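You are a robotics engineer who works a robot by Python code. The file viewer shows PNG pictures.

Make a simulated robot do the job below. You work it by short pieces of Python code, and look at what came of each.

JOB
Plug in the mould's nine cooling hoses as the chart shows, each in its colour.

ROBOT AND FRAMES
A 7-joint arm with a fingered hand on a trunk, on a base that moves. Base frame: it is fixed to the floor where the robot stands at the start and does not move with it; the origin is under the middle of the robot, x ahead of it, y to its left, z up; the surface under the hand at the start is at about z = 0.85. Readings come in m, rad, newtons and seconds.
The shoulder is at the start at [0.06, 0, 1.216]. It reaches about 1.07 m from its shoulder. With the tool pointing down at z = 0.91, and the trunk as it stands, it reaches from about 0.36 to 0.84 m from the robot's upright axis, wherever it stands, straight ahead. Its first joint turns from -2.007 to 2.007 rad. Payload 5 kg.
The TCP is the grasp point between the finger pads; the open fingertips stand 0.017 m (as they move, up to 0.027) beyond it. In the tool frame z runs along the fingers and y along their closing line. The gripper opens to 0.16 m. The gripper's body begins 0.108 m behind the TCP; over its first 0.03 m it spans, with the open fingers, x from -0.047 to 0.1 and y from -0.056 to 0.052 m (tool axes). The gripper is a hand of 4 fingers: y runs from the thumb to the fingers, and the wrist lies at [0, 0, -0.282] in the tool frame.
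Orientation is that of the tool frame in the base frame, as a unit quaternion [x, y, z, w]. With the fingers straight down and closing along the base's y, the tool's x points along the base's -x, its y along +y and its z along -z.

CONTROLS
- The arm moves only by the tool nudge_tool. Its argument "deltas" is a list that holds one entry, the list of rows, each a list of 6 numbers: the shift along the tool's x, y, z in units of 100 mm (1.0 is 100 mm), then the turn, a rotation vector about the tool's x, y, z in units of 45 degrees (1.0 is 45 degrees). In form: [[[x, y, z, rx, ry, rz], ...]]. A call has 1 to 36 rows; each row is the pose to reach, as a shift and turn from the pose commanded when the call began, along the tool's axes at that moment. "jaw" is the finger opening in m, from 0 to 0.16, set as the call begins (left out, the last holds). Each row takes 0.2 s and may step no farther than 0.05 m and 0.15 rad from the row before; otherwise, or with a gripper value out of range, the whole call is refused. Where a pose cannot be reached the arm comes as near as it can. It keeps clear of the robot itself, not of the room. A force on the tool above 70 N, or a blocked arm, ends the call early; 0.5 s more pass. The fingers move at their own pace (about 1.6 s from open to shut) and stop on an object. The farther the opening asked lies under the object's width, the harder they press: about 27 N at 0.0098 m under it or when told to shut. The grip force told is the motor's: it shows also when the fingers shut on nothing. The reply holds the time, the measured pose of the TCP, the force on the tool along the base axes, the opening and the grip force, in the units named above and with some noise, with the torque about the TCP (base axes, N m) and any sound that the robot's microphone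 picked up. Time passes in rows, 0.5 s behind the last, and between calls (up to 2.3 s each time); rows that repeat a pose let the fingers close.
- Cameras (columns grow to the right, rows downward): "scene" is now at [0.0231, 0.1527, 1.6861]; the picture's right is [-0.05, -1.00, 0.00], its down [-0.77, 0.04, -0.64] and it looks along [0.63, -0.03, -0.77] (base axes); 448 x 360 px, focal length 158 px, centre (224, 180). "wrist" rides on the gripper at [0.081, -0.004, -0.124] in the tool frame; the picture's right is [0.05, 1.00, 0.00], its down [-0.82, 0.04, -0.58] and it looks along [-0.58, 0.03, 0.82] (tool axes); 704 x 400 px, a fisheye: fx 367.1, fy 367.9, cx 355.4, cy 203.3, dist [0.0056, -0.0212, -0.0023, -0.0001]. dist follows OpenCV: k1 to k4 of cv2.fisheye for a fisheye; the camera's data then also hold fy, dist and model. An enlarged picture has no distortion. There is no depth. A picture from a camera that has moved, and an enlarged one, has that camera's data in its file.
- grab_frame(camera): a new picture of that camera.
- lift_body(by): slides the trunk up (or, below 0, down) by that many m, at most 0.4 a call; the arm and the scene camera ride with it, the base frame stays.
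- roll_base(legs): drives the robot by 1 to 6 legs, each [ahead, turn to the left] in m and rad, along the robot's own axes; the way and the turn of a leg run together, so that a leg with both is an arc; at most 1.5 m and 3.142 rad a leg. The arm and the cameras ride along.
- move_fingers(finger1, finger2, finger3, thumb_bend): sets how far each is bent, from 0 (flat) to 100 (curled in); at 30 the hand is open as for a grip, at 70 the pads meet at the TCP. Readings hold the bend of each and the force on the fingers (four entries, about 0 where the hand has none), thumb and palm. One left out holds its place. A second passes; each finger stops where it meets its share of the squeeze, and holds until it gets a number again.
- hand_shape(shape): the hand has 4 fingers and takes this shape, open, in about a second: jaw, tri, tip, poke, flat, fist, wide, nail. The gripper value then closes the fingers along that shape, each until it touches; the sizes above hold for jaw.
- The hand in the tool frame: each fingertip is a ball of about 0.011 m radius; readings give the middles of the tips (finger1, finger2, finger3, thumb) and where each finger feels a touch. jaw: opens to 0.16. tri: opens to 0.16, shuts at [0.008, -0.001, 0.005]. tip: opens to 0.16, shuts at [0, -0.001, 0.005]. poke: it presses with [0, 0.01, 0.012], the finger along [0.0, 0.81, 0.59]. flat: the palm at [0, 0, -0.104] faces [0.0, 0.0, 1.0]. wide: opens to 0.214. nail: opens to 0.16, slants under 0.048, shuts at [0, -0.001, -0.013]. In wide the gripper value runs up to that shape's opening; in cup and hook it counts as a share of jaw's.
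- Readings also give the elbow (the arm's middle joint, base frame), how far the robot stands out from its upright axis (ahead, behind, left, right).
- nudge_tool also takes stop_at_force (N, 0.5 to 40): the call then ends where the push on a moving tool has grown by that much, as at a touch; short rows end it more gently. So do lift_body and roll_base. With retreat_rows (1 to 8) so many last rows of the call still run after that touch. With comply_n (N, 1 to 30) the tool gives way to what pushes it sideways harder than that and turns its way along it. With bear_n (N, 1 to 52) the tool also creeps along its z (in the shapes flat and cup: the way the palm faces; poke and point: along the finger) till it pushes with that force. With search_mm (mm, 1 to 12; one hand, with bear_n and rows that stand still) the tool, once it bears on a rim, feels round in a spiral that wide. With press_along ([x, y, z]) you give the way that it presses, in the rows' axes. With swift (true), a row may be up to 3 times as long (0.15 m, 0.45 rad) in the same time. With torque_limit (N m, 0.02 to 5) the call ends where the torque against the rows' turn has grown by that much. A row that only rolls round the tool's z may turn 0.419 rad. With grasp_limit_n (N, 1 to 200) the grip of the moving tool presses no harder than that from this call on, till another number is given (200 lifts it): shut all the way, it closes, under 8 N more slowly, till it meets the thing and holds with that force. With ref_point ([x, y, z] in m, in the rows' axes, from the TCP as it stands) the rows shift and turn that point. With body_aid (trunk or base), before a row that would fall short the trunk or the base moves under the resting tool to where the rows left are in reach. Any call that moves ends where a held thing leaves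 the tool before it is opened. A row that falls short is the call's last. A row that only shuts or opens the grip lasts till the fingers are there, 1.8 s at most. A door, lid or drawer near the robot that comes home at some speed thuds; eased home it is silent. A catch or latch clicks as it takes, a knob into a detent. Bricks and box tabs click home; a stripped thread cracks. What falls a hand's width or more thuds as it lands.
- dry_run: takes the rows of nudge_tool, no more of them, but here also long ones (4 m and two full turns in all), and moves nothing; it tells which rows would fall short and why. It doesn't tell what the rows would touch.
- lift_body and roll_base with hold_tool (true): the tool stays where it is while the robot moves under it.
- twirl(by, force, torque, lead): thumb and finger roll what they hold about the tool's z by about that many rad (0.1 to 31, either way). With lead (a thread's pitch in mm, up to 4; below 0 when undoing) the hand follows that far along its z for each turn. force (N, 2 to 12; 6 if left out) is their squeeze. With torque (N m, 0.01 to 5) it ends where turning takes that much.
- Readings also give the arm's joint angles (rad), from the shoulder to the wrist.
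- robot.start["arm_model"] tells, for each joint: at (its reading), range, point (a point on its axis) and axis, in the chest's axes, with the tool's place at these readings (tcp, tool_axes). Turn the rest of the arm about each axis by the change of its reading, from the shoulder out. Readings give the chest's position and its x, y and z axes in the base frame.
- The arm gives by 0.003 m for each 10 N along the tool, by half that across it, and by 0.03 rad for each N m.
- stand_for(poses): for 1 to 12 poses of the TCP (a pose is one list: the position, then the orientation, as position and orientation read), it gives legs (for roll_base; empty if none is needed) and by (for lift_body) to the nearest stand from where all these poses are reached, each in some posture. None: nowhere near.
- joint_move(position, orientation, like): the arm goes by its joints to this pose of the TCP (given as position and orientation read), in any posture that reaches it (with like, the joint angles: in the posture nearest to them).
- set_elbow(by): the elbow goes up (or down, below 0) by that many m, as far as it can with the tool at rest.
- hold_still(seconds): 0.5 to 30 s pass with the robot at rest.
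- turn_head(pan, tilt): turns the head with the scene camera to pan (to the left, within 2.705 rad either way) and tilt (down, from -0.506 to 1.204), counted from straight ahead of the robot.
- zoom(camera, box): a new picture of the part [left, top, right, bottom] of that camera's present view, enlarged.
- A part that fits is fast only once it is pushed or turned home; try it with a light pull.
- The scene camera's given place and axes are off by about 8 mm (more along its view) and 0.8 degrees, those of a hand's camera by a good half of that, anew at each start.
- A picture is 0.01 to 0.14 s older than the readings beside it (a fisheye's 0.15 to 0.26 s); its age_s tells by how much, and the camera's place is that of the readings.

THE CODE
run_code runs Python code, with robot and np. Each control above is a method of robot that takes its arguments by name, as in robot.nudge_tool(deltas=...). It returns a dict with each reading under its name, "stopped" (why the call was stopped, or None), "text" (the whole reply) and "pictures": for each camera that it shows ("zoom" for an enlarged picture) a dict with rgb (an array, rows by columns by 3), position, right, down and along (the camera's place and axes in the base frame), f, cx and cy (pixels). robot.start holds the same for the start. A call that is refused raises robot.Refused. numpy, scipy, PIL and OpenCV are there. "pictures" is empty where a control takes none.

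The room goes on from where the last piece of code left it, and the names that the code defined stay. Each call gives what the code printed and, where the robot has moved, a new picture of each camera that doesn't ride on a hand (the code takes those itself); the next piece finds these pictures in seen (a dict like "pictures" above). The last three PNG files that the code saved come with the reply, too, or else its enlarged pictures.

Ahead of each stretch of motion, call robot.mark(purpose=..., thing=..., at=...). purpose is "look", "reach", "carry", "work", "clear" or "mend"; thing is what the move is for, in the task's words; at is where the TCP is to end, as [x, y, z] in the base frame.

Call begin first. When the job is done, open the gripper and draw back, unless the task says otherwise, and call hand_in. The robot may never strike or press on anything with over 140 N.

Request:
begin()

```text
The code runs in /workdir/runs/start0.
time: 0.0
position: [0.4765, -0.2133, 1.3369]
orientation: [-0.001, 1.0, 0.0, 0.0]
force: [0.6, -0.1, 0.6]
wrist_torque: [0.0, 0.02, 0.0]
finger_gap: 0.1601
grasp_force: 0.0
shape: jaw
bend: [30.0, 30.0, 30.0, 30.0]
finger forces: [0.0, 0.0, 0.0, 0.1, 0.0, 0.0]
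fingertips: [[0.0305, 0.0896, 0.0063], [0.0001, 0.0897, 0.0073], [-0.0292, 0.0901, 0.0071], [0.0002, -0.0919, 0.0041]]
joint angles: [0.548, 0.089, 0.084, 1.529, -0.592, 1.847, -2.62]
elbow: [0.1234, -0.034, 1.5979]
trunk travel left (down, up): [-0.825, 0.165]
robot x, y, heading: [0.0012, 0.0037, -0.003]
stands out: [0.543, 0.302, 0.345, 0.345]
chest position: [-0.0005, 0.0008, 1.2157]
chest axes: [[1.0, 0.0, 0.0], [0.0, 1.0, 0.0], [0.0, 0.0, 1.0]]
head pan, tilt: [-0.047, 0.883]
at 0 s; pictures: scene
```

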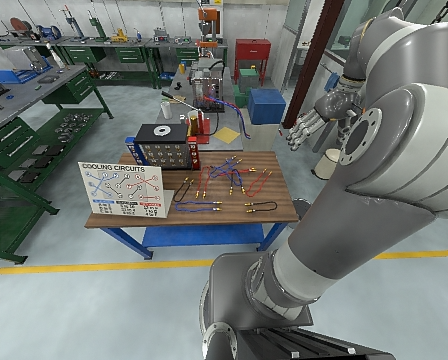

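```python
import json
from PIL import Image
print({k:v for k,v in robot.start.items() if k not in('pictures','text')})
for k,v in robot.start['pictures'].items(): print(k,{a:b for a,b in v.items() if a!='rgb'})
def save(p,name,s=1):
    im=Image.fromarray(p['rgb'])
    if s!=1: im=im.resize((int(im.width*s),int(im.height*s)),Image.LANCZOS)
    im.save(name)
def Z(cam,box,name=None,s=1):
    r=robot.zoom(camera=cam,box=box); p=r['pictures']['zoom']
    if name: save(p,name,s)
    return p
p1=Z('scene',[75,150,175,225],'a.png',2)
p2=Z('scene',[125,115,205,180],'b.png',2)
p3=Z('scene',[165,140,290,225],'c.png',2)
print(p1['rgb'].shape,{a:b for a,b in p1.items() if a!='rgb'})
```

```text
{'stopped': None, 'time': 0.0, 'position': [0.4765, -0.2133, 1.3369], 'orientation': [-0.001, 1.0, 0.0, 0.0], 'force': [0.6, -0.1, 0.6], 'wrist_torque': [0.0, 0.02, 0.0], 'finger_gap': 0.1601, 'grasp_force': 0.0, 'shape': 'jaw', 'bend': [30.0, 30.0, 30.0, 30.0], 'finger forces': [0.0, 0.0, 0.0, 0.1, 0.0, 0.0], 'fingertips': [[0.0305, 0.0896, 0.0063], [0.0001, 0.0897, 0.0073], [-0.0292, 0.0901, 0.0071], [0.0002, -0.0919, 0.0041]], 'joint angles': [0.548, 0.089, 0.084, 1.529, -0.592, 1.847, -2.62], 'elbow': [0.1234, -0.034, 1.5979], 'trunk travel left (down, up)': [-0.825, 0.165], 'robot x, y, heading': [0.0012, 0.0037, -0.003], 'stands out': [0.543, 0.302, 0.345, 0.345], 'chest position': [-0.0005, 0.0008, 1.2157], 'chest axes': [[1.0, 0.0, 0.0], [0.0, 1.0, 0.0], [0.0, 0.0, 1.0]], 'head pan, tilt': [-0.047, 0.883], 'arm_model': {'at': [0.54856, 0.08884, 0.08308, 1.52856, -0.59149, 1.84621, -2.62044], 'range': [[-1.95477, 1.95477], [-0.31416, 2.70526], [-2.56563, 2.56563], [0.03491, 2.56563], [-2.86234, 2.86234], [-2.86234, 2.86234], [-3.00197, 3.00197]], 'point': [[0.06, 0.0, -0.0999], [0.06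, 0.0, 0.0001], [0.0687, -0.0054, 0.1157], [0.1244, -0.0356, 0.3819], [0.2382, -0.0931, 0.4156], [0.4769, -0.2129, 0.4032], [0.4769, -0.2129, 0.3332]], 'axis': [[0.0, 0.0, -1.0], [0.5215, 0.8532, 0.0], [0.0757, -0.0463, 0.9961], [0.4492, 0.8934, 0.0074], [0.8926, -0.4484, -0.0463], [0.751, 0.4311, -0.5002], [0.0, 0.0, -1.0]], 'slides': [False, False, False, False, False, False, False], 'tcp': [0.4769, -0.2129, 0.1215], 'tool_axes': [[-1.0, -0.0001, 0.0], [-0.0001, 1.0, 0.0], [0.0, 0.0, -1.0]]}}
scene {'position': array([0.0231, 0.1527, 1.6861]), 'right': array([-0.0463, -0.9989,  0.    ]), 'down': array([-0.7715,  0.0358, -0.6352]), 'along': array([ 0.6345, -0.0294, -0.7724]), 'f': 157.9, 'cx': 224.0, 'cy': 180.0, 'age_s': 0.013}
wrist {'position': array([ 0.3949, -0.2162,  1.4628]), 'right': array([-5.180e-02,  9.987e-01, -3.000e-04]), 'down': array([0.8152, 0.0424, 0.5776]), 'along': array([ 0.5768,  0.0296, -0.8163]), 'f': 367.1, 'cx': 355.4, 'cy': 203.3, 'fy': 367.9, 'dist': array([ 0.0056, -0.0212, -0.0023, -0.0001]), 'model': 'fisheye', 'age_s': 0.207}
(360, 448, 3) {'position': array([0.0231, 0.1527, 1.6861]), 'right': array([-0.0463, -0.9989,  0.    ]), 'down': array([-0.7715,  0.0358, -0.6352]), 'along': array([ 0.6345, -0.0294, -0.7724]), 'f': 707.2, 'cx': 667.5, 'cy': 146.4, 'age_s': 0.013}
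at 0 s; pictures: a.png, b.png, c.png
```

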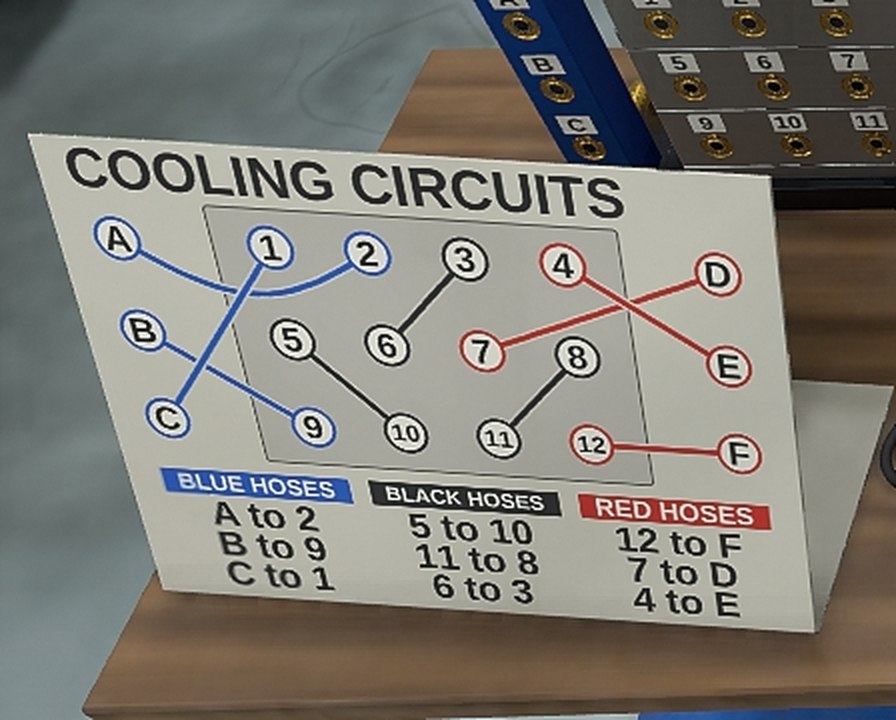

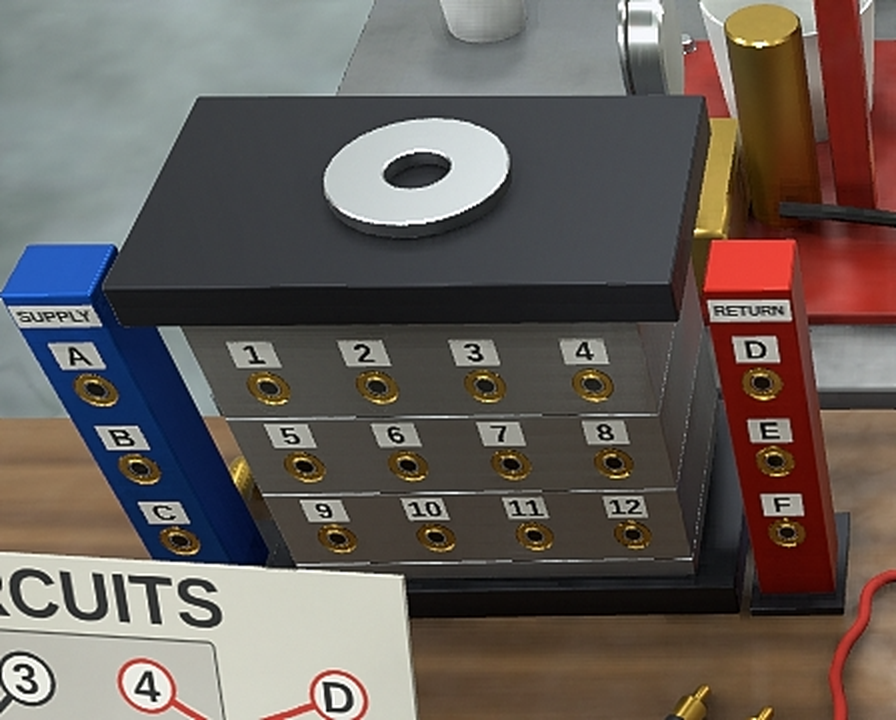

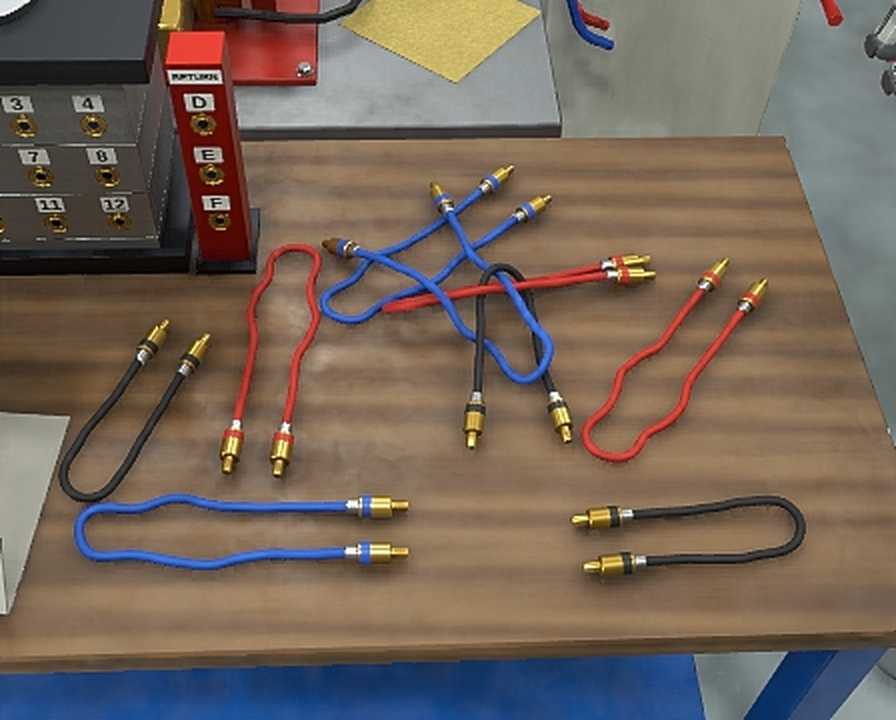

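```python
import cv2
def ray(p,u,v):
    if p.get('model')=='fisheye':
        K=np.array([[p['f'],0,p['cx']],[0,p['fy'],p['cy']],[0,0,1.]])
        xy=cv2.fisheye.undistortPoints(np.array([[[u,v]]],float),K,np.array(p['dist'],float)).ravel()
    else: xy=np.array([(u-p['cx'])/p['f'],(v-p['cy'])/p.get('fy',p['f'])])
    d=np.array(p['along'])+xy[0]*np.array(p['right'])+xy[1]*np.array(p['down'])
    return np.array(p['position']),d/np.linalg.norm(d)
def onz(p,u,v,z):
    o,d=ray(p,u,v); return o+d*(z-o[2])/d[2]
def onx(p,u,v,x):
    o,d=ray(p,u,v); return o+d*(x-o[0])/d[0]
def proj(p,X):
    X=np.atleast_2d(X)-np.array(p['position'])
    c=np.stack([X@p['right'],X@p['down'],X@p['along']],1)
    if p.get('model')=='fisheye':
        K=np.array([[p['f'],0,p['cx']],[0,p['fy'],p['cy']],[0,0,1.]])
        return cv2.fisheye.projectPoints(c[None],np.zeros(3),np.zeros(3),K,np.array(p['dist'],float))[0][0]
    return np.stack([c[:,0]/c[:,2]*p['f']+p['cx'],c[:,1]/c[:,2]*p.get('fy',p['f'])+p['cy']],1)
np.set_printoptions(precision=4,suppress=True,linewidth=160)
S=robot.start['pictures']['scene']
for n,uv in dict(fl=(84,226),fr=(299,220),br=(275,152),chartL=(93,212),chartR=(166,217),chartback=(175,190)).items(): print(n,onz(S,*uv,0.85))
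for n,uv in dict(mouldbaseR=(738,614),mouldbaseL=(412,614),redL=(750,614),redR=(843,614)).items(): print(n,onz(p2,uv[0]/2,uv[1]/2,0.85))
for n,uv in dict(b1tip=(409,506),b1rear=(347,506),b1c=(360,506),b1c2=(391,506),b2tip=(409,552),k1tip=(571,520),k1rear=(633,514),r1tip=(227,473),r1rear=(237,420)).items(): print(n,onz(p3,uv[0]/2,uv[1]/2,0.86))
w=robot.grab_frame(camera='wrist')['pictures']['wrist']; save(w,'a.png',1.5)
p4=Z('scene',[195,150,255,198],'b.png',2)
p5=Z('scene',[165,185,225,225],'c.png',2)
```

```text
fl [0.4168 0.9095 0.85  ]
fr [ 0.3967 -0.2906  0.85  ]
br [ 0.9816 -0.3015  0.85  ]
chartL [0.5024 0.9011 0.85  ]
chartR [0.4503 0.4666 0.85  ]
chartback [0.6404 0.4437 0.85  ]
mouldbaseR [0.8102 0.3534 0.85  ]
mouldbaseL [0.82   0.5655 0.85  ]
redL [0.8099 0.3456 0.85  ]
redR [0.807 0.285 0.85 ]
b1tip [0.5231 0.1414 0.86  ]
b1rear [0.5256 0.1937 0.86  ]
b1c [0.5251 0.1827 0.86  ]
b1c2 [0.5238 0.1566 0.86  ]
b2tip [0.4795 0.1431 0.86  ]
k1tip [0.5033 0.0065 0.86  ]
k1rear [ 0.5067 -0.0463  0.86  ]
r1tip [0.5633 0.297  0.86  ]
r1rear [0.6192 0.2916 0.86  ]
at 0 s; pictures: a.png, b.png, c.png
```

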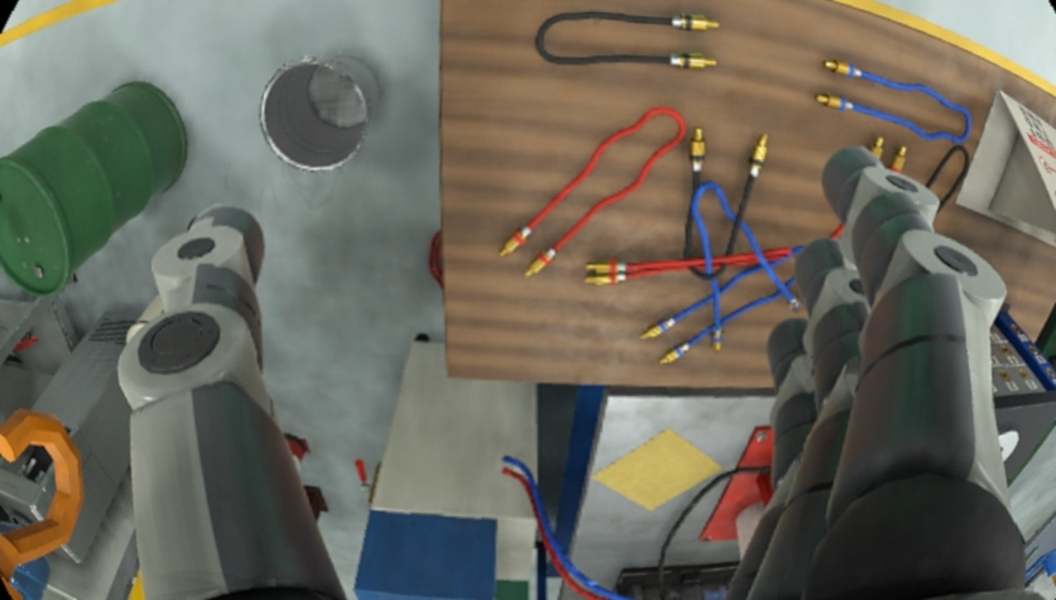

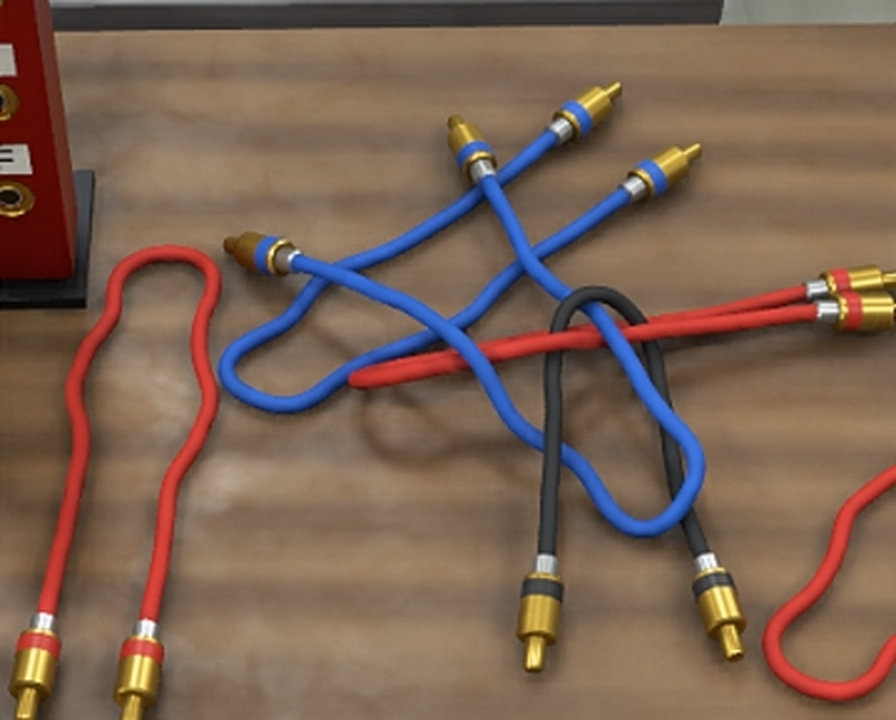

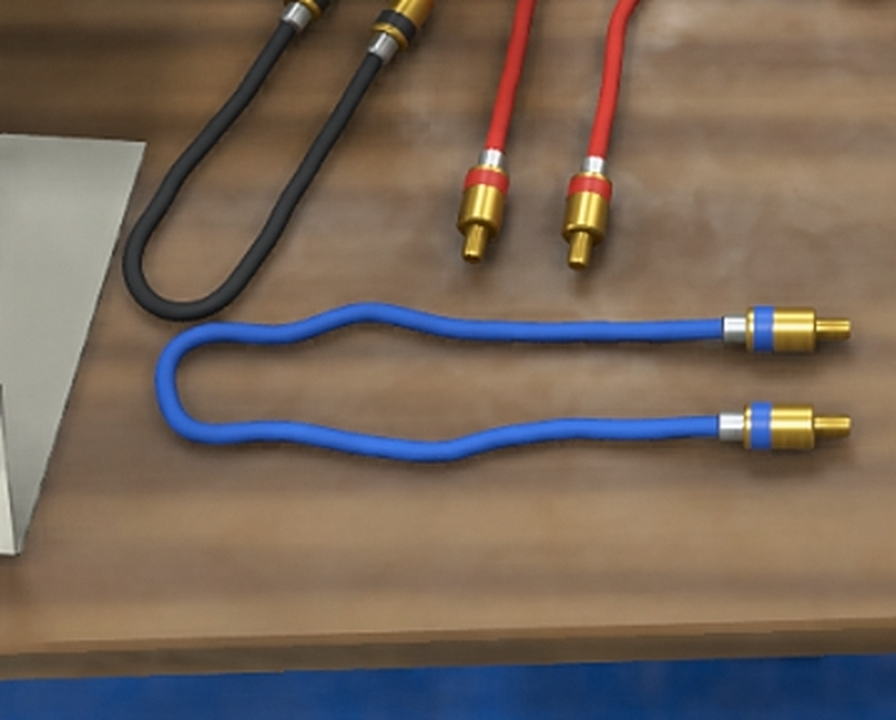

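```python
ph=Z('scene',[275,70,375,160],'a.png',2)
pa=Z('scene',[125,138,170,174],'b.png',2)
pb=Z('scene',[160,138,205,174],'c.png',2)
socks=dict(A=(95,389),B=(139,467),C=(180,540),D=(762,383),E=(775,461),F=(786,532))
for i,uv in enumerate([(268,388),(377,386),(485,385),(593,384),(304,466),(408,465),(511,464),(614,463),(337,538),(436,537),(535,536),(633,535)]): socks[str(i+1)]=uv
for x in (0.82,0.835):
  for k,uv in socks.items(): print(k,onx(p2,uv[0]/2,uv[1]/2,x))
# chart
for n,uv in dict(TL=(29,134),TR=(773,177),BR=(815,633),BL=(163,590)).items():
    print(n,[onz(p1,uv[0]/2,uv[1]/2,z) for z in (0.85,1.05,1.1,1.15)])
```

```text
A [0.82   0.6847 1.0423]
B [0.82   0.6849 0.9833]
C [0.82   0.6852 0.923 ]
D [0.82   0.3113 1.0322]
E [0.82   0.3125 0.9724]
F [0.82   0.3141 0.913 ]
1 [0.82   0.5893 1.0393]
2 [0.82   0.5284 1.0384]
3 [0.82   0.468  1.0368]
4 [0.82   0.4072 1.0352]
5 [0.82   0.5898 0.9801]
6 [0.82   0.5292 0.9783]
7 [0.82   0.4689 0.9766]
8 [0.82   0.4082 0.9748]
9 [0.82   0.5903 0.9204]
10 [0.82   0.5301 0.9185]
11 [0.82   0.4695 0.9166]
12 [0.82   0.4092 0.9147]
A [0.835  0.6947 1.0301]
B [0.835  0.6949 0.9701]
C [0.835  0.6953 0.9086]
D [0.835  0.3143 1.0199]
E [0.835  0.3155 0.959 ]
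F [0.835  0.3172 0.8985]
1 [0.835  0.5975 1.0271]
2 [0.835  0.5355 1.0262]
3 [0.835  0.4739 1.0246]
4 [0.835  0.412  1.0229]
5 [0.835  0.598  0.9668]
6 [0.835  0.5363 0.965 ]
7 [0.835  0.4748 0.9632]
8 [0.835  0.413  0.9615]
9 [0.835  0.5986 0.906 ]
10 [0.835  0.5372 0.904 ]
11 [0.835  0.4755 0.9021]
12 [0.835  0.414  0.9002]
TL [array([0.9341, 1.2128, 0.85  ]), array([0.7162, 0.9592, 1.05  ]), array([0.6617, 0.8958, 1.1   ]), array([0.6072, 0.8324, 1.15  ])]
TR [array([0.8542, 0.5758, 0.85  ]), array([0.6554, 0.4746, 1.05  ]), array([0.6057, 0.4493, 1.1   ]), array([0.556, 0.424, 1.15 ])]
BR [array([0.4442, 0.4658, 0.85  ]), array([0.3435, 0.3909, 1.05  ]), array([0.3183, 0.3722, 1.1   ]), array([0.2931, 0.3535, 1.15  ])]
BL [array([0.4945, 0.8965, 0.85  ]), array([0.3818, 0.7186, 1.05  ]), array([0.3536, 0.6741, 1.1   ]), array([0.3254, 0.6296, 1.15  ])]
at 0 s; pictures: a.png, b.png, c.png
```

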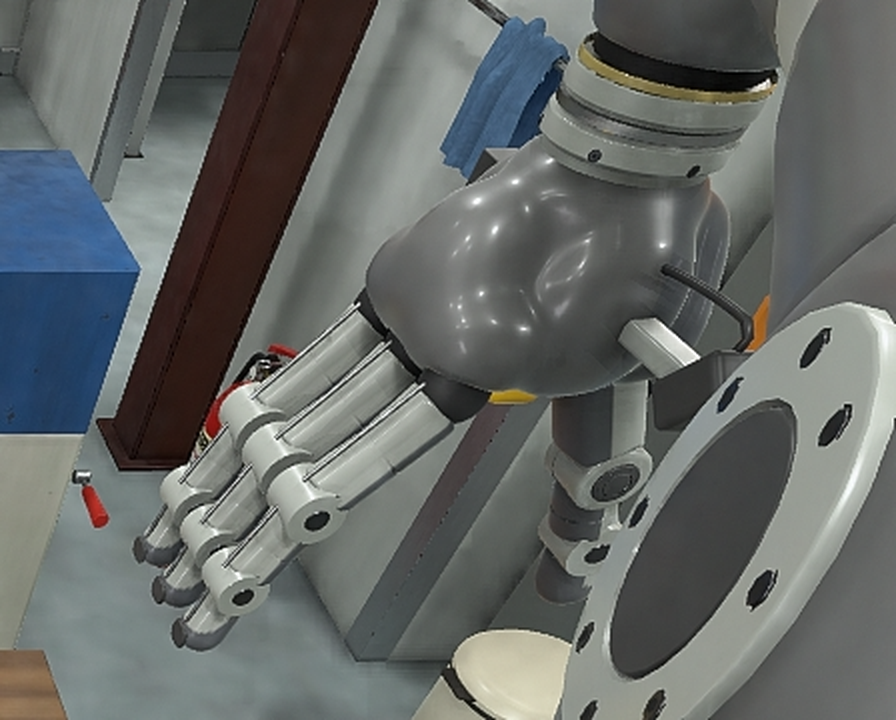

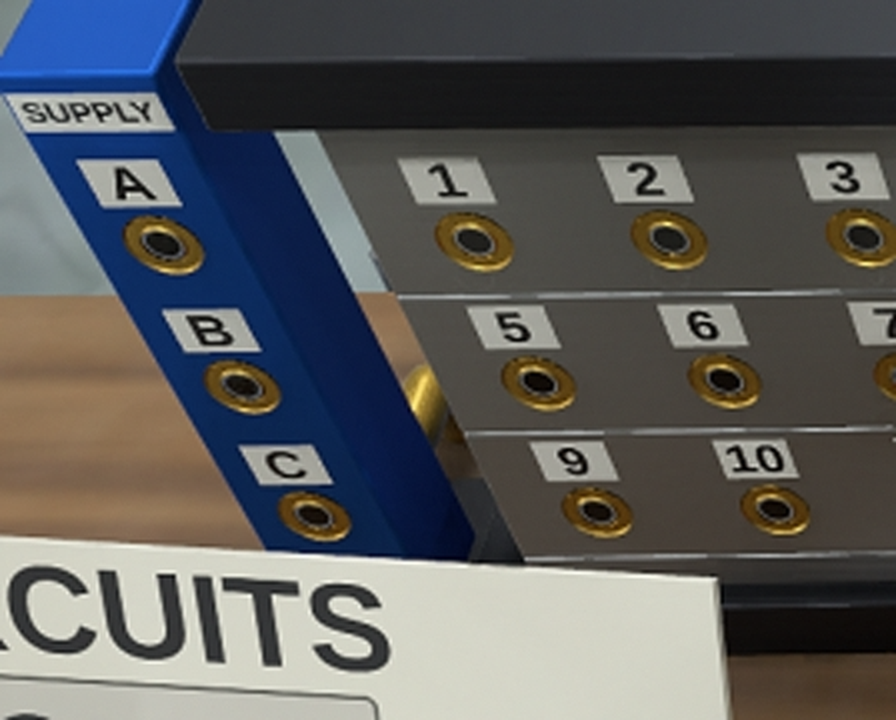

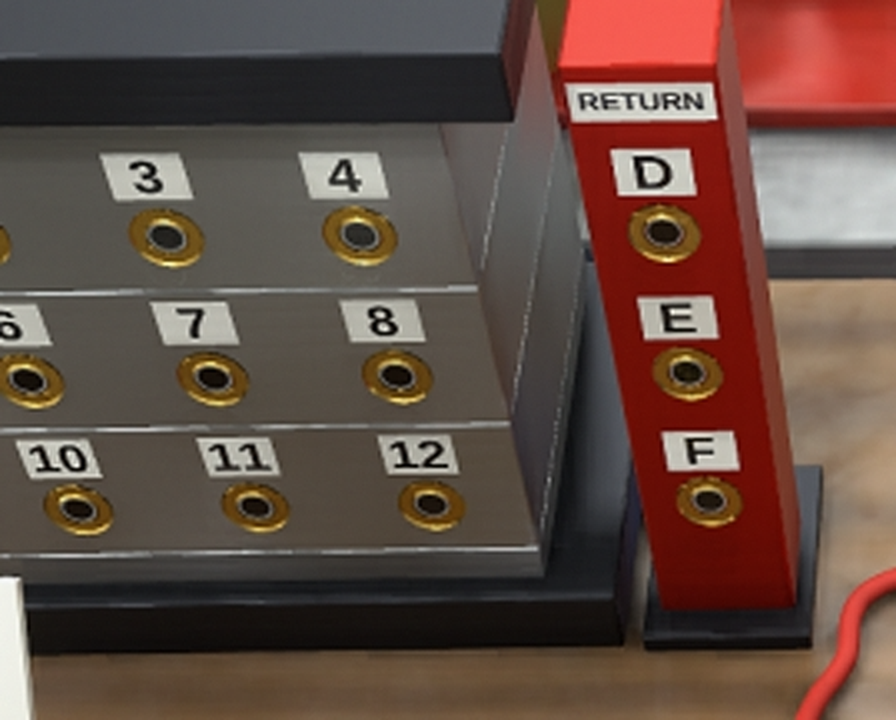

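```python
import time
from scipy.optimize import least_squares
from scipy.spatial.transform import Rotation as Rot
def chartpts(v):
    x,y,yaw,w,h,lean=v
    e=np.array([-np.sin(yaw),np.cos(yaw),0]); n=np.array([np.cos(yaw),np.sin(yaw),0])
    u=n*np.sin(lean)+np.array([0,0,np.cos(lean)])
    b=np.array([x,y,0.853])
    return np.array([b+e*w+u*h,b+u*h,b,b+e*w])
obs=np.array([(29,134),(773,177),(815,633),(163,590)])/2
r=least_squares(lambda v:(proj(p1,chartpts(v))-obs).ravel(),[0.44,0.46,-0.1,0.43,0.3,0.4])
print(r.x,r.fun); print(chartpts(r.x))
for z in (0.0,0.15,0.25): print('shelf',onz(S,200,246,z), onz(S,140,256,z),onz(S,262,252,z))
AM=robot.start['arm_model']
Q0=np.array(AM['at']); PT=np.array(AM['point']); AX=np.array(AM['axis']); AX/=np.linalg.norm(AX,axis=1)[:,None]; RNG=np.array(AM['range'])
def fk(q,chest=np.array([0,0,1.2157]),Rc=np.eye(3),full=False):
    R=np.eye(3);t=np.zeros(3);pts=[]
    for i in range(7):
        pts.append(R@PT[i]+t)
        Ri=Rot.from_rotvec(AX[i]*(q[i]-Q0[i])).as_matrix()
        t=t+R@(PT[i]-Ri@PT[i]); R=R@Ri
    p=Rc@(R@np.array(AM['tcp'])+t)+chest; Rt=Rc@R@np.array(AM['tool_axes']).T
    if full: return p,Rt,np.array(pts)@Rc.T+chest
    return p,Rt
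print(fk(Q0,full=True))
print(np.linalg.norm(PT[3]-PT[1]),np.linalg.norm(PT[5]-PT[3]))
print([m for m in dir(robot) if not m.startswith('_')])
pz=Z('scene',[150,230,330,360],'a.png',2)
pw=Z('wrist',[560,20,704,200],'b.png',2); print(pw['rgb'].shape,{a:b for a,b in pw.items() if a!='rgb'})
```

```text
[ 0.4415  0.4625 -0.121   0.4361  0.3023  0.529 ] [ 0.655   0.5883 -1.4142 -0.6182  1.5779  0.8328 -0.7158 -0.8   ]
[[0.6456 0.877  1.114 ]
 [0.5929 0.4441 1.114 ]
 [0.4415 0.4625 0.853 ]
 [0.4941 0.8954 0.853 ]]
shelf [0.5414 0.3759 0.    ] [0.4732 0.9647 0.    ] [ 0.4542 -0.2497  0.    ]
shelf [0.4953 0.356  0.15  ] [0.4331 0.8925 0.15  ] [ 0.4159 -0.2139  0.15  ]
shelf [0.4646 0.3428 0.25  ] [0.4064 0.8443 0.25  ] [ 0.3903 -0.19    0.25  ]
(array([ 0.4769, -0.2129,  1.3372]), array([[-1.    , -0.0001,  0.    ],
       [-0.0001,  1.    ,  0.    ],
       [ 0.    ,  0.    , -1.    ]]), array([[ 0.06  ,  0.    ,  1.1158],
       [ 0.06  ,  0.    ,  1.2158],
       [ 0.0687, -0.0054,  1.3314],
       [ 0.1244, -0.0356,  1.5976],
       [ 0.2382, -0.0931,  1.6313],
       [ 0.4769, -0.2129,  1.6189],
       [ 0.4769, -0.2129,  1.5489]]))
0.38882638799340774 0.39515216056602803
['Refused', 'start']
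(704, 704, 3) {'position': array([ 0.3949, -0.2162,  1.4628]), 'right': array([-0.0518,  0.9987, -0.0003]), 'down': array([0.8152, 0.0424, 0.5776]), 'along': array([ 0.5768,  0.0296, -0.8163]), 'f': 619.9, 'cx': -386.7, 'cy': 641.0, 'age_s': 0.207}
at 0 s; pictures: a.png, b.png
```

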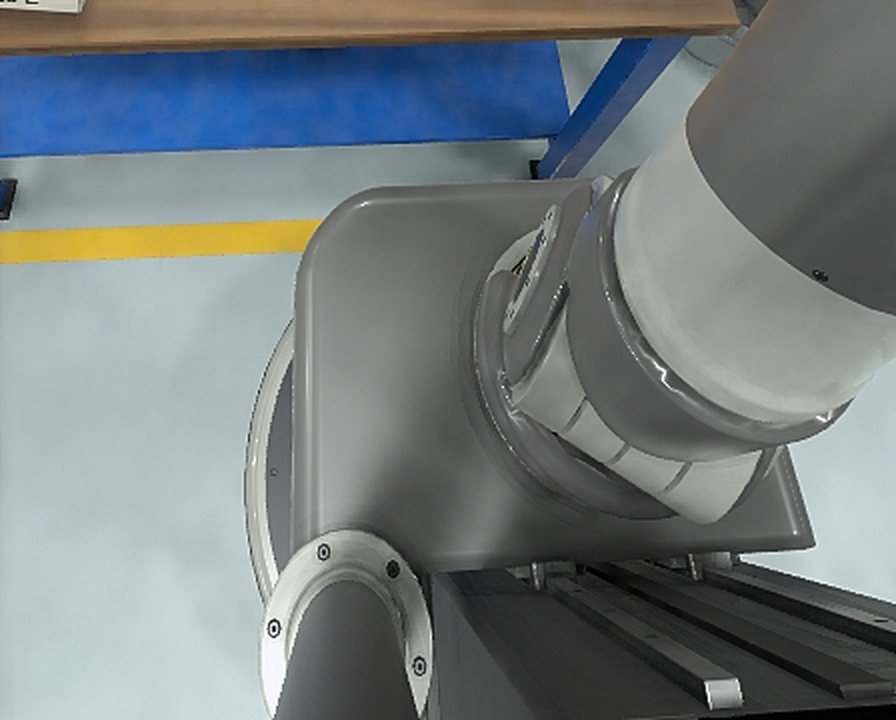

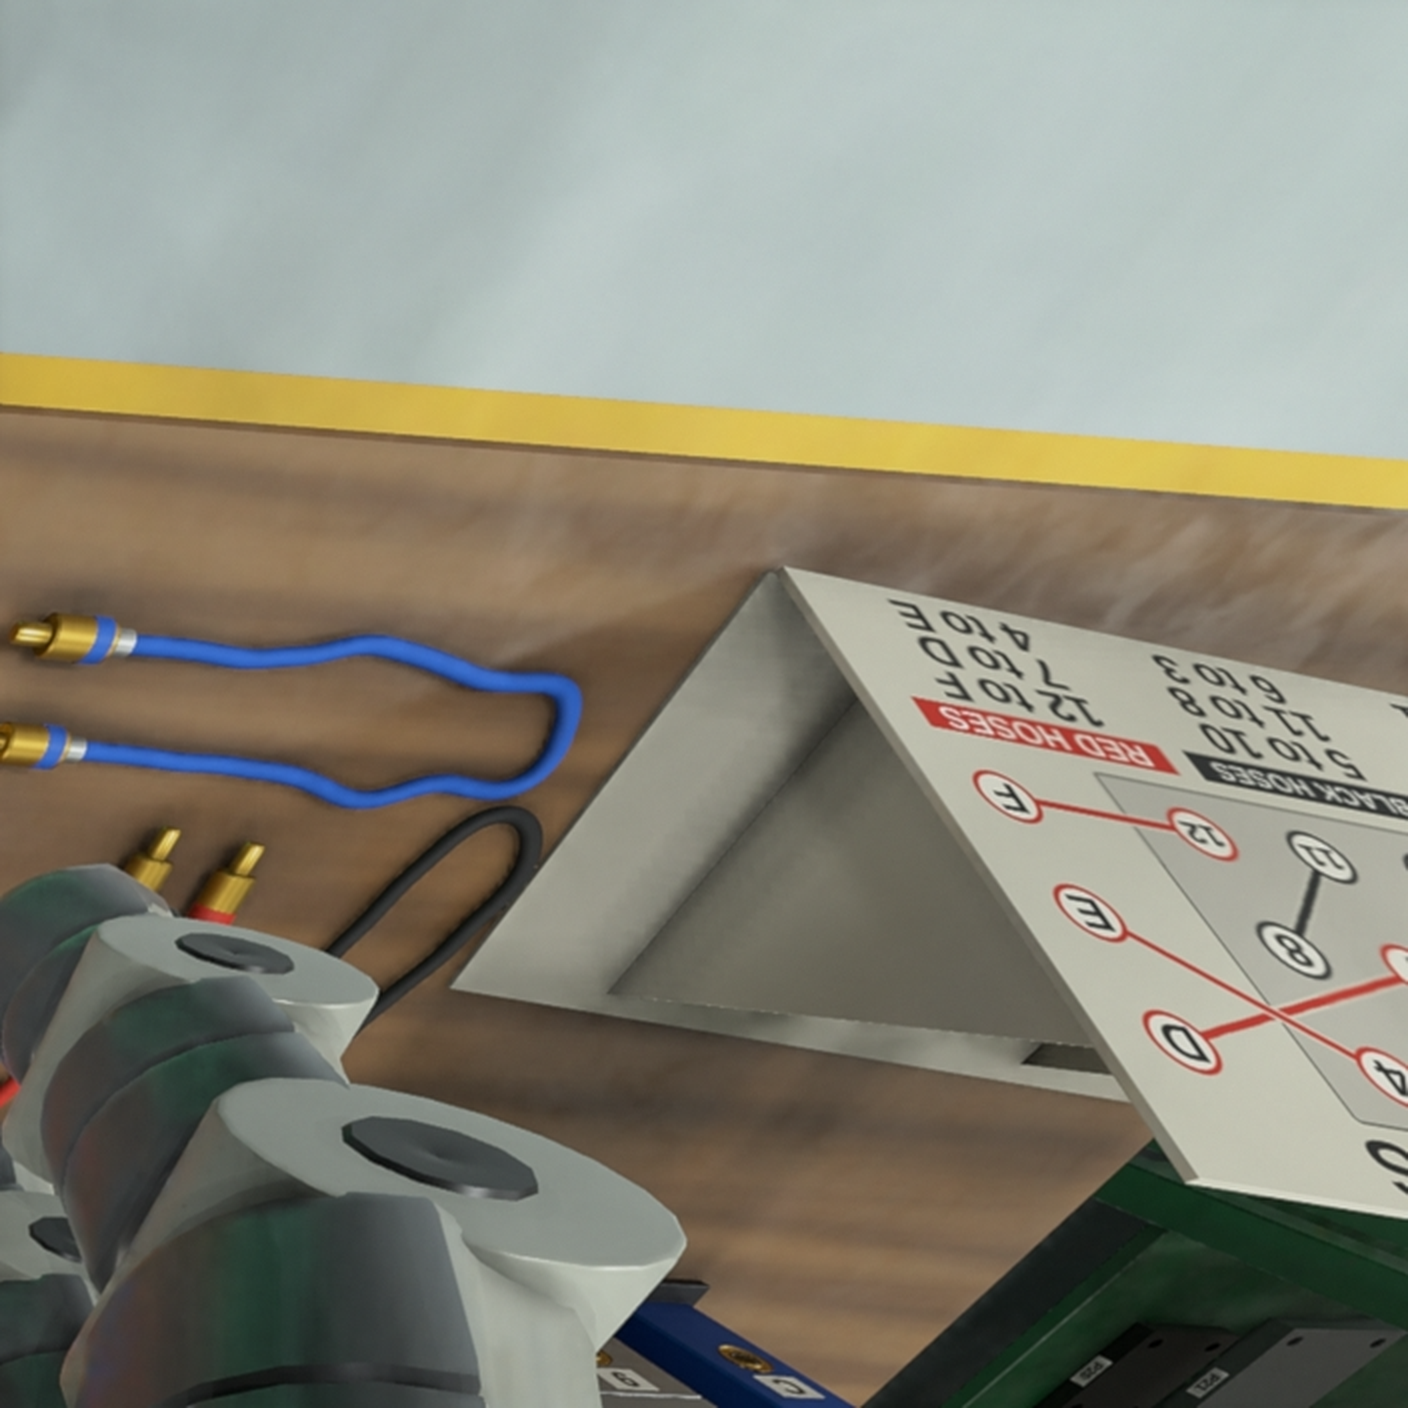

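```python
def unit(v): v=np.array(v,float); return v/np.linalg.norm(v)
def toolR(psi,th,rho=0.,elev=0.):
    # plug heading psi (deg), tool pitched th (deg) off plug axis, rolled rho about the plug axis (rho>0: hand comes from the right)
    t=np.radians(th)
    z=np.array([np.cos(t),0,-np.sin(t)]); x=np.array([-np.sin(t),0,-np.cos(t)]); R=np.stack([x,np.cross(z,x),z],1)
    return Rot.from_euler('ZYX',[psi,-elev,rho],degrees=True).as_matrix()@R
def rodr(a,t):
    K=np.array([[0,-a[2],a[1]],[a[2],0,-a[0]],[-a[1],a[0],0]]); return np.eye(3)+np.sin(t)*K+(1-np.cos(t))*K@K
TAX=np.array(AM['tool_axes']).T; TCP0=np.array(AM['tcp'])
def fkJ(q,chest,Rc):
    R=Rc.copy();t=chest.copy();pts=[];axs=[]
    for i in range(7):
        pts.append(R@PT[i]+t); axs.append(R@AX[i])
        Ri=rodr(AX[i],q[i]-Q0[i]); t=t+R@(PT[i]-Ri@PT[i]); R=R@Ri
    p=R@TCP0+t; pts=np.array(pts);axs=np.array(axs)
    return p,R@TAX,np.vstack([np.cross(axs,p-pts).T,axs.T]),pts
def ik(p,R,q,chest,Rc=np.eye(3),n=60):
    q=np.array(q,float)
    for it in range(n):
        pp,RR,J,pts=fkJ(q,chest,Rc)
        e=np.r_[p-pp,0.3*Rot.from_matrix(R@RR.T).as_rotvec()]; J=J*np.array([1,1,1,.3,.3,.3])[:,None]
        if np.linalg.norm(e)<2e-4: break
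        free=np.ones(7)
        for k in range(2):
            Jf=J*free; dq=Jf.T@np.linalg.solve(Jf@Jf.T+1e-4*np.eye(6),e)
            free[((q<=RNG[:,0]+1e-6)&(dq<0))|((q>=RNG[:,1]-1e-6)&(dq>0))]=0
        dq*=min(1,0.3/max(1e-9,np.abs(dq).max())); q=np.clip(q+dq,RNG[:,0],RNG[:,1])
    return q,np.linalg.norm(e),pts
tg={'C':([.81,.685,.915],0,62),'A':([.81,.685,1.035],0,60),'F':([.80,.312,.915],0,60),'10':([.80,.53,.915],0,60),
'K1':([.70,.37,.865],-25,60),'R1':([.59,.27,.865],-180,60),'B1':([.5,.17,.865],-90,60),'K2':([.49,-.02,.865],-270,60),'R2':([.76,-.16,.865],-35,60),'K3':([.6,.05,.865],-180,60),'R3':([.78,-.08,.865],-90,60),'B2':([.9,0.02,.865],-50,60),'B3':([.82,.2,.88],-290,60)}
rs=np.random.RandomState(0)
for ch in ([0,.25,1.2157],[0.03,.25,1.35]):
    print(ch)
    for k,(p,psi,th) in tg.items():
        out=[]
        for s6 in (1,-1):
            best=None
            for tr in range(8):
                q0=np.array([rs.uniform(-.5,.5),.8,0,1.3,rs.uniform(-1.5,1.5),s6*1.3,rs.uniform(-3,3)])
                q,e,pts=ik(np.array(p),toolR(psi,th),q0,np.array(ch))
                c=e*100+abs(q[2])*.1
                if q[5]*s6>0 and (best is None or c<best[0]): best=(c,q,e)
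            out.append('none' if best is None else '%s e%.3f'%(np.round(best[1],2),best[2]))
        print(k,*out)
poses=[list(p)+list(Rot.from_matrix(toolR(psi,th)).as_quat()) for k,(p,psi,th) in tg.items() if k!='10']
r=robot.stand_for(poses=[[float(x) for x in p] for p in poses]); print(r['text'])
```

```text
[0, 0.25, 1.2157]
C [-0.5   1.29  0.31  0.73 -1.02  0.97 -0.86] e0.000 [-0.37  1.37  0.75  0.73  2.21 -1.12  2.95] e0.000
A [-0.54  1.1   0.22  0.78 -0.91  1.06 -0.96] e0.000 [-0.91  1.21 -0.85  0.78 -2.28 -1.05  2.29] e0.000
F [-0.21  0.87 -0.14  1.58  0.17  0.2  -1.69] e0.000 [-0.56  0.99 -0.66  1.58 -1.73 -0.46  0.84] e0.000
10 [-0.51  0.99 -0.12  1.32 -0.46  0.44 -0.92] e0.000 [-0.97  1.25 -0.97  1.32 -1.79 -0.69  1.54] e0.000
K1 [-0.25  0.87  0.11  1.78 -1.52  0.51  0.32] e0.000 [-0.11  0.89  0.29  1.78  1.8  -0.63 -2.5 ] e0.000
R1 [ 0.05  1.11  0.13  1.25 -0.57  1.58  1.2 ] e0.000 [-0.21  1.12 -0.3   1.25 -2.38 -1.6  -1.23] e0.000
B1 [-0.04  0.75  0.1   2.1  -1.28  0.79  0.9 ] e0.000 [-0.01  0.75  0.14  2.1   2.25 -0.82 -1.8 ] e0.000
K2 [0.82 0.95 0.07 1.58 0.04 1.19 1.79] e0.000 [ 0.34  1.06 -0.6   1.58 -1.76 -1.51 -0.94] e0.000
R2 [ 0.51  1.1  -0.01  1.25 -0.24  0.32 -1.41] e0.000 [ 0.16  1.21 -0.62  1.25 -1.89 -0.52  1.09] e0.000
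K3 [ 0.3   1.2   0.03  1.03 -0.69  1.7   0.84] e0.000 [ 0.69  1.4   0.91  1.03  2.85 -2.02 -0.76] e0.000
R3 [ 0.24  1.32 -0.05  0.77 -0.88  1.16 -0.26] e0.000 [ 0.39  1.35  0.36  0.78  2.5  -1.28 -2.6 ] e0.000
B2 [ 0.13  1.4  -0.11  0.62 -0.58  0.88 -0.84] e0.000 [ 0.21  1.4   0.15  0.62  2.72 -0.93  2.87] e0.000
B3 [0.35 1.27 0.22 0.87 0.05 1.18 2.69] e0.000 [ 0.14  1.27 -0.27  0.87 -1.88 -1.32  0.06] e0.000
[0.03, 0.25, 1.35]
C [-0.57  1.45  0.16  0.75 -0.93  0.75 -0.67] e0.000 [-0.95  1.61 -0.95  0.75 -2.04 -0.79  2.21] e0.000
A [-0.67  1.18 -0.05  0.96 -0.66  0.72 -0.77] e0.000 [-1.05  1.4  -1.    0.96 -2.01 -0.84  2.11] e0.000
F [-0.19  1.1  -0.11  1.59  2.86  0.07  1.99] e0.000 [-0.17  1.09 -0.07  1.59  0.15 -0.07 -1.54] e0.000
10 [-0.44  1.19  0.03  1.33 -1.14  0.32 -0.22] e0.000 [-0.48  1.19 -0.03  1.33  2.27 -0.28  3.  ] e0.000
K1 [-0.35  1.14  0.    1.72 -1.95  0.44  0.9 ] e0.000 [-0.43  1.14 -0.08  1.72  1.4  -0.37 -1.99] e0.000
R1 [-0.1   1.32 -0.11  1.22 -0.24  1.34  1.14] e0.000 [-0.37  1.42 -0.58  1.22 -2.06 -1.48 -1.47] e0.000
B1 [-0.03  1.08  0.12  2.03 -1.64  0.74  1.33] e0.000 [-0.06  1.08  0.09  2.03  1.9  -0.71 -1.44] e0.000
K2 [ 0.7   1.21 -0.13  1.51  0.34  1.08  1.57] e0.000 [ 0.57  1.24 -0.31  1.51 -1.99 -1.18 -1.07] e0.000
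R2 [ 0.57  1.32  0.05  1.2  -0.7   0.14 -0.92] e0.000 [ 0.64  1.33  0.17  1.2   2.13 -0.2   2.61] e0.000
K3 [ 0.33  1.41  0.06  1.   -0.65  1.48  0.96] e0.000 [ 0.58  1.49  0.58  1.    2.86 -1.64 -1.02] e0.000
R3 [ 0.35  1.53  0.22  0.75 -1.25  1.07 -0.02] e0.000 [ 0.37  1.53  0.27  0.75  2.43 -1.09 -2.57] e0.000
B2 [ 0.14  1.59 -0.1   0.6  -0.64  0.71 -0.67] e0.000 [ 0.25  1.6   0.26  0.6   2.42 -0.79  3.  ] e0.000
B3 [0.31 1.45 0.11 0.87 0.28 1.03 2.55] e0.000 [ 0.19  1.45 -0.15  0.87 -1.97 -1.12 -0.12] e0.000
legs: [[0.0, 1.25], [0.2372, 0.0], [0.0, -1.25]]
by: 0.0
at 0 s; pictures: scene
```

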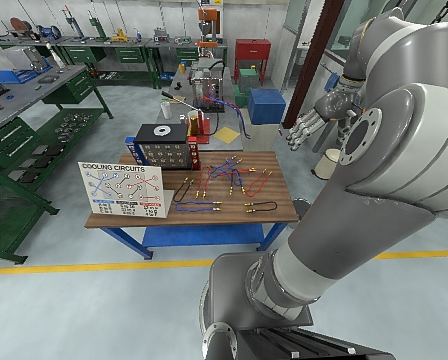

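```python
ST={}  # stored pictures with robot readings
def meta(r): return {k:r[k] for k in ('position','orientation','chest position','chest axes','head pan, tilt','robot x, y, heading','joint angles') if k in r}
def ZZ(cam,box,key=None,name=None,s=1):
    r=robot.zoom(camera=cam,box=[float(b) for b in box]); p=dict(r['pictures']['zoom']); p['meta']=meta(r); p['cam']=cam
    if key: ST[key]=p
    if name: save(p,name,s)
    return p
r=robot.zoom(camera='scene',box=[125,115,205,180]); print(r.keys()); print(r['text'])
ZZ('scene',[128,122,203,182],'s0_mould')
ZZ('scene',[168,155,243,215],'s0_h1'); ZZ('scene',[205,150,280,210],'s0_h2'); ZZ('scene',[210,170,285,230],'s0_h3')
ZZ('wrist',[320,90,530,260],'w0_h1'); ZZ('wrist',[420,0,640,130],'w0_h2')
ST['w0']=dict(w)
def brief(r):
    print('t',r['time'],'pos',r['position'],'F',r['force'],'T',r['wrist_torque'],'gap',r['finger_gap'],'gf',r['grasp_force'],'q',r['joint angles'],'stopped',r['stopped'])
    for l in r['text'].split('\n'):
        if l.split(':')[0] not in ('time','position','orientation','force','wrist_torque','finger_gap','grasp_force','shape','bend','finger forces','fingertips','joint angles','elbow','trunk travel left (down, up)','robot x, y, heading','stands out','chest position','chest axes','head pan, tilt'): print('  >',l)
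robot.mark(purpose='reach',thing='cooling hoses and mould',at=[0.52,0.04,1.337])
r=robot.roll_base(legs=[[0,1.39],[0.255,0],[0,-1.39]]); print(r['text'])
```

```text
dict_keys(['stopped', 'text', '5.54 times; it has an f, cx and cy of its own', 'pictures'])
5.54 times; it has an f, cx and cy of its own
time: 8.7
position: [0.5236, 0.0434, 1.338]
orientation: [-0.003, 1.0, 0.0, -0.001]
force: [-0.2, 0.6, 0.0]
wrist_torque: [-0.05, 0.03, -0.01]
finger_gap: 0.1601
grasp_force: 0.0
shape: jaw
bend: [30.0, 30.0, 30.0, 30.0]
finger forces: [0.0, 0.0, 0.0, 0.1, 0.0, 0.0]
fingertips: [[0.0298, 0.0898, 0.0054], [-0.0004, 0.0887, 0.0054], [-0.0299, 0.0901, 0.0062], [0.0002, -0.0919, 0.0041]]
joint angles: [0.548, 0.089, 0.082, 1.531, -0.59, 1.845, -2.621]
elbow: [0.1705, 0.2202, 1.6003]
trunk travel left (down, up): [-0.825, 0.165]
robot x, y, heading: [0.0428, 0.257, 0.007]
stands out: [0.542, 0.302, 0.345, 0.345]
chest position: [0.0453, 0.2521, 1.2161]
chest axes: [[1.0, 0.0073, 0.0], [-0.0073, 1.0, -0.0001], [0.0, 0.0001, 1.0]]
head pan, tilt: [-0.047, 0.883]
at 9 s; pictures: scene, 019_zoom.png, 020_zoom.png, 021_zoom.png
```

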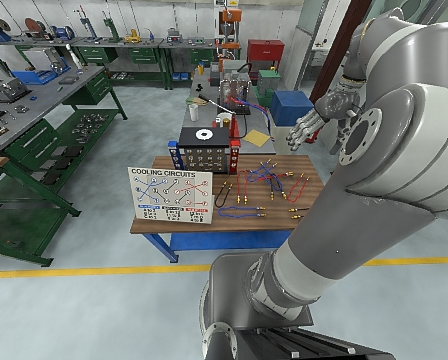

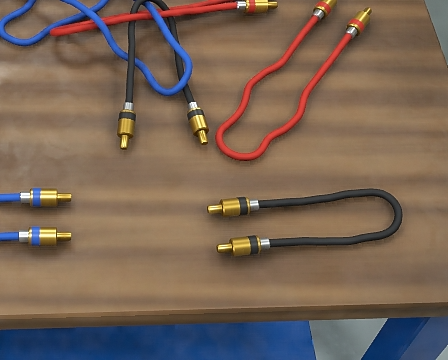

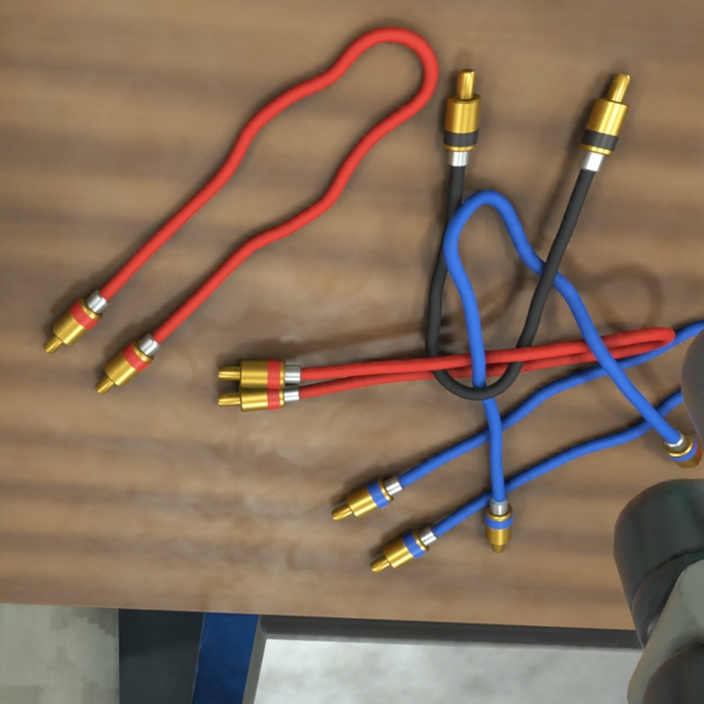

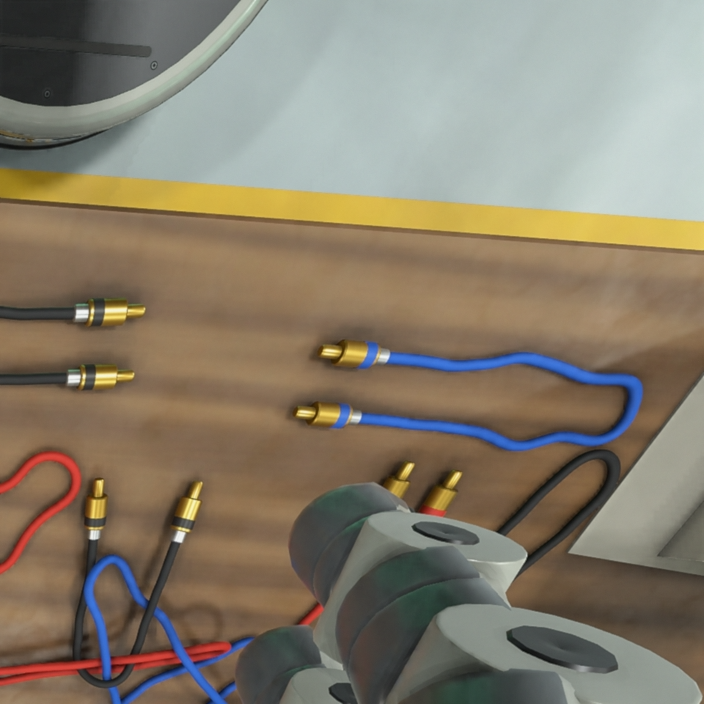

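```python
def ZZ(cam,box,key=None,name=None,s=1):
    r=robot.zoom(camera=cam,box=[float(b) for b in box]); p=dict(r['pictures']['zoom']); p['meta']=meta(LAST); p['cam']=cam
    if key: ST[key]=p
    if name: save(p,name,s)
    return p
for k in ST: ST[k]['meta']=meta(robot.start)
LAST=r
ZZ('scene',[166,122,241,182],'s1_mould'); ZZ('scene',[205,165,280,225],'s1_h1'); ZZ('scene',[240,150,315,210],'s1_h2'); ZZ('scene',[122,155,222,235],'s1_chart')
robot.mark(purpose='reach',thing='red hose plug',at=[0.59,0.27,0.87])
r=robot.hand_shape(shape='tip'); LAST=r; print(r['text'])
g=robot.grab_frame(camera='wrist'); print([k for k in g if k!='pictures']); w=g['pictures']['wrist']; ST['w1']=dict(w,meta=meta(LAST)); save(w,'a.png',1.5)
ZZ('scene',[275,70,375,160],name='b.png',s=2)
save(ST['s1_mould'],'c.png',2)
```

```text
time: 9.6
position: [0.5238, 0.0437, 1.3379]
orientation: [-0.004, 1.0, 0.0, -0.001]
force: [0.4, -0.1, 0.8]
wrist_torque: [0.01, 0.01, 0.0]
finger_gap: 0.1601
grasp_force: 0.0
shape: tip
bend: [2.0, 30.0, 2.0, 27.0]
finger forces: [0.1, 0.1, 0.1, 0.1, 0.0, 0.0]
fingertips: [[0.0303, 0.1249, -0.014], [-0.0004, 0.0887, 0.0054], [-0.0296, 0.1242, -0.0137], [0.0005, -0.0929, 0.004]]
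joint angles: [0.548, 0.089, 0.082, 1.531, -0.59, 1.845, -2.621]
elbow: [0.1705, 0.2202, 1.6003]
trunk travel left (down, up): [-0.825, 0.165]
robot x, y, heading: [0.0428, 0.257, 0.009]
stands out: [0.542, 0.302, 0.345, 0.345]
chest position: [0.0453, 0.252, 1.2161]
chest axes: [[1.0, 0.0085, 0.0], [-0.0085, 1.0, 0.0], [0.0, 0.0, 1.0]]
head pan, tilt: [-0.047, 0.883]
['stopped', 'text', 'taken']
at 10 s; pictures: scene, a.png, b.png, c.png
```

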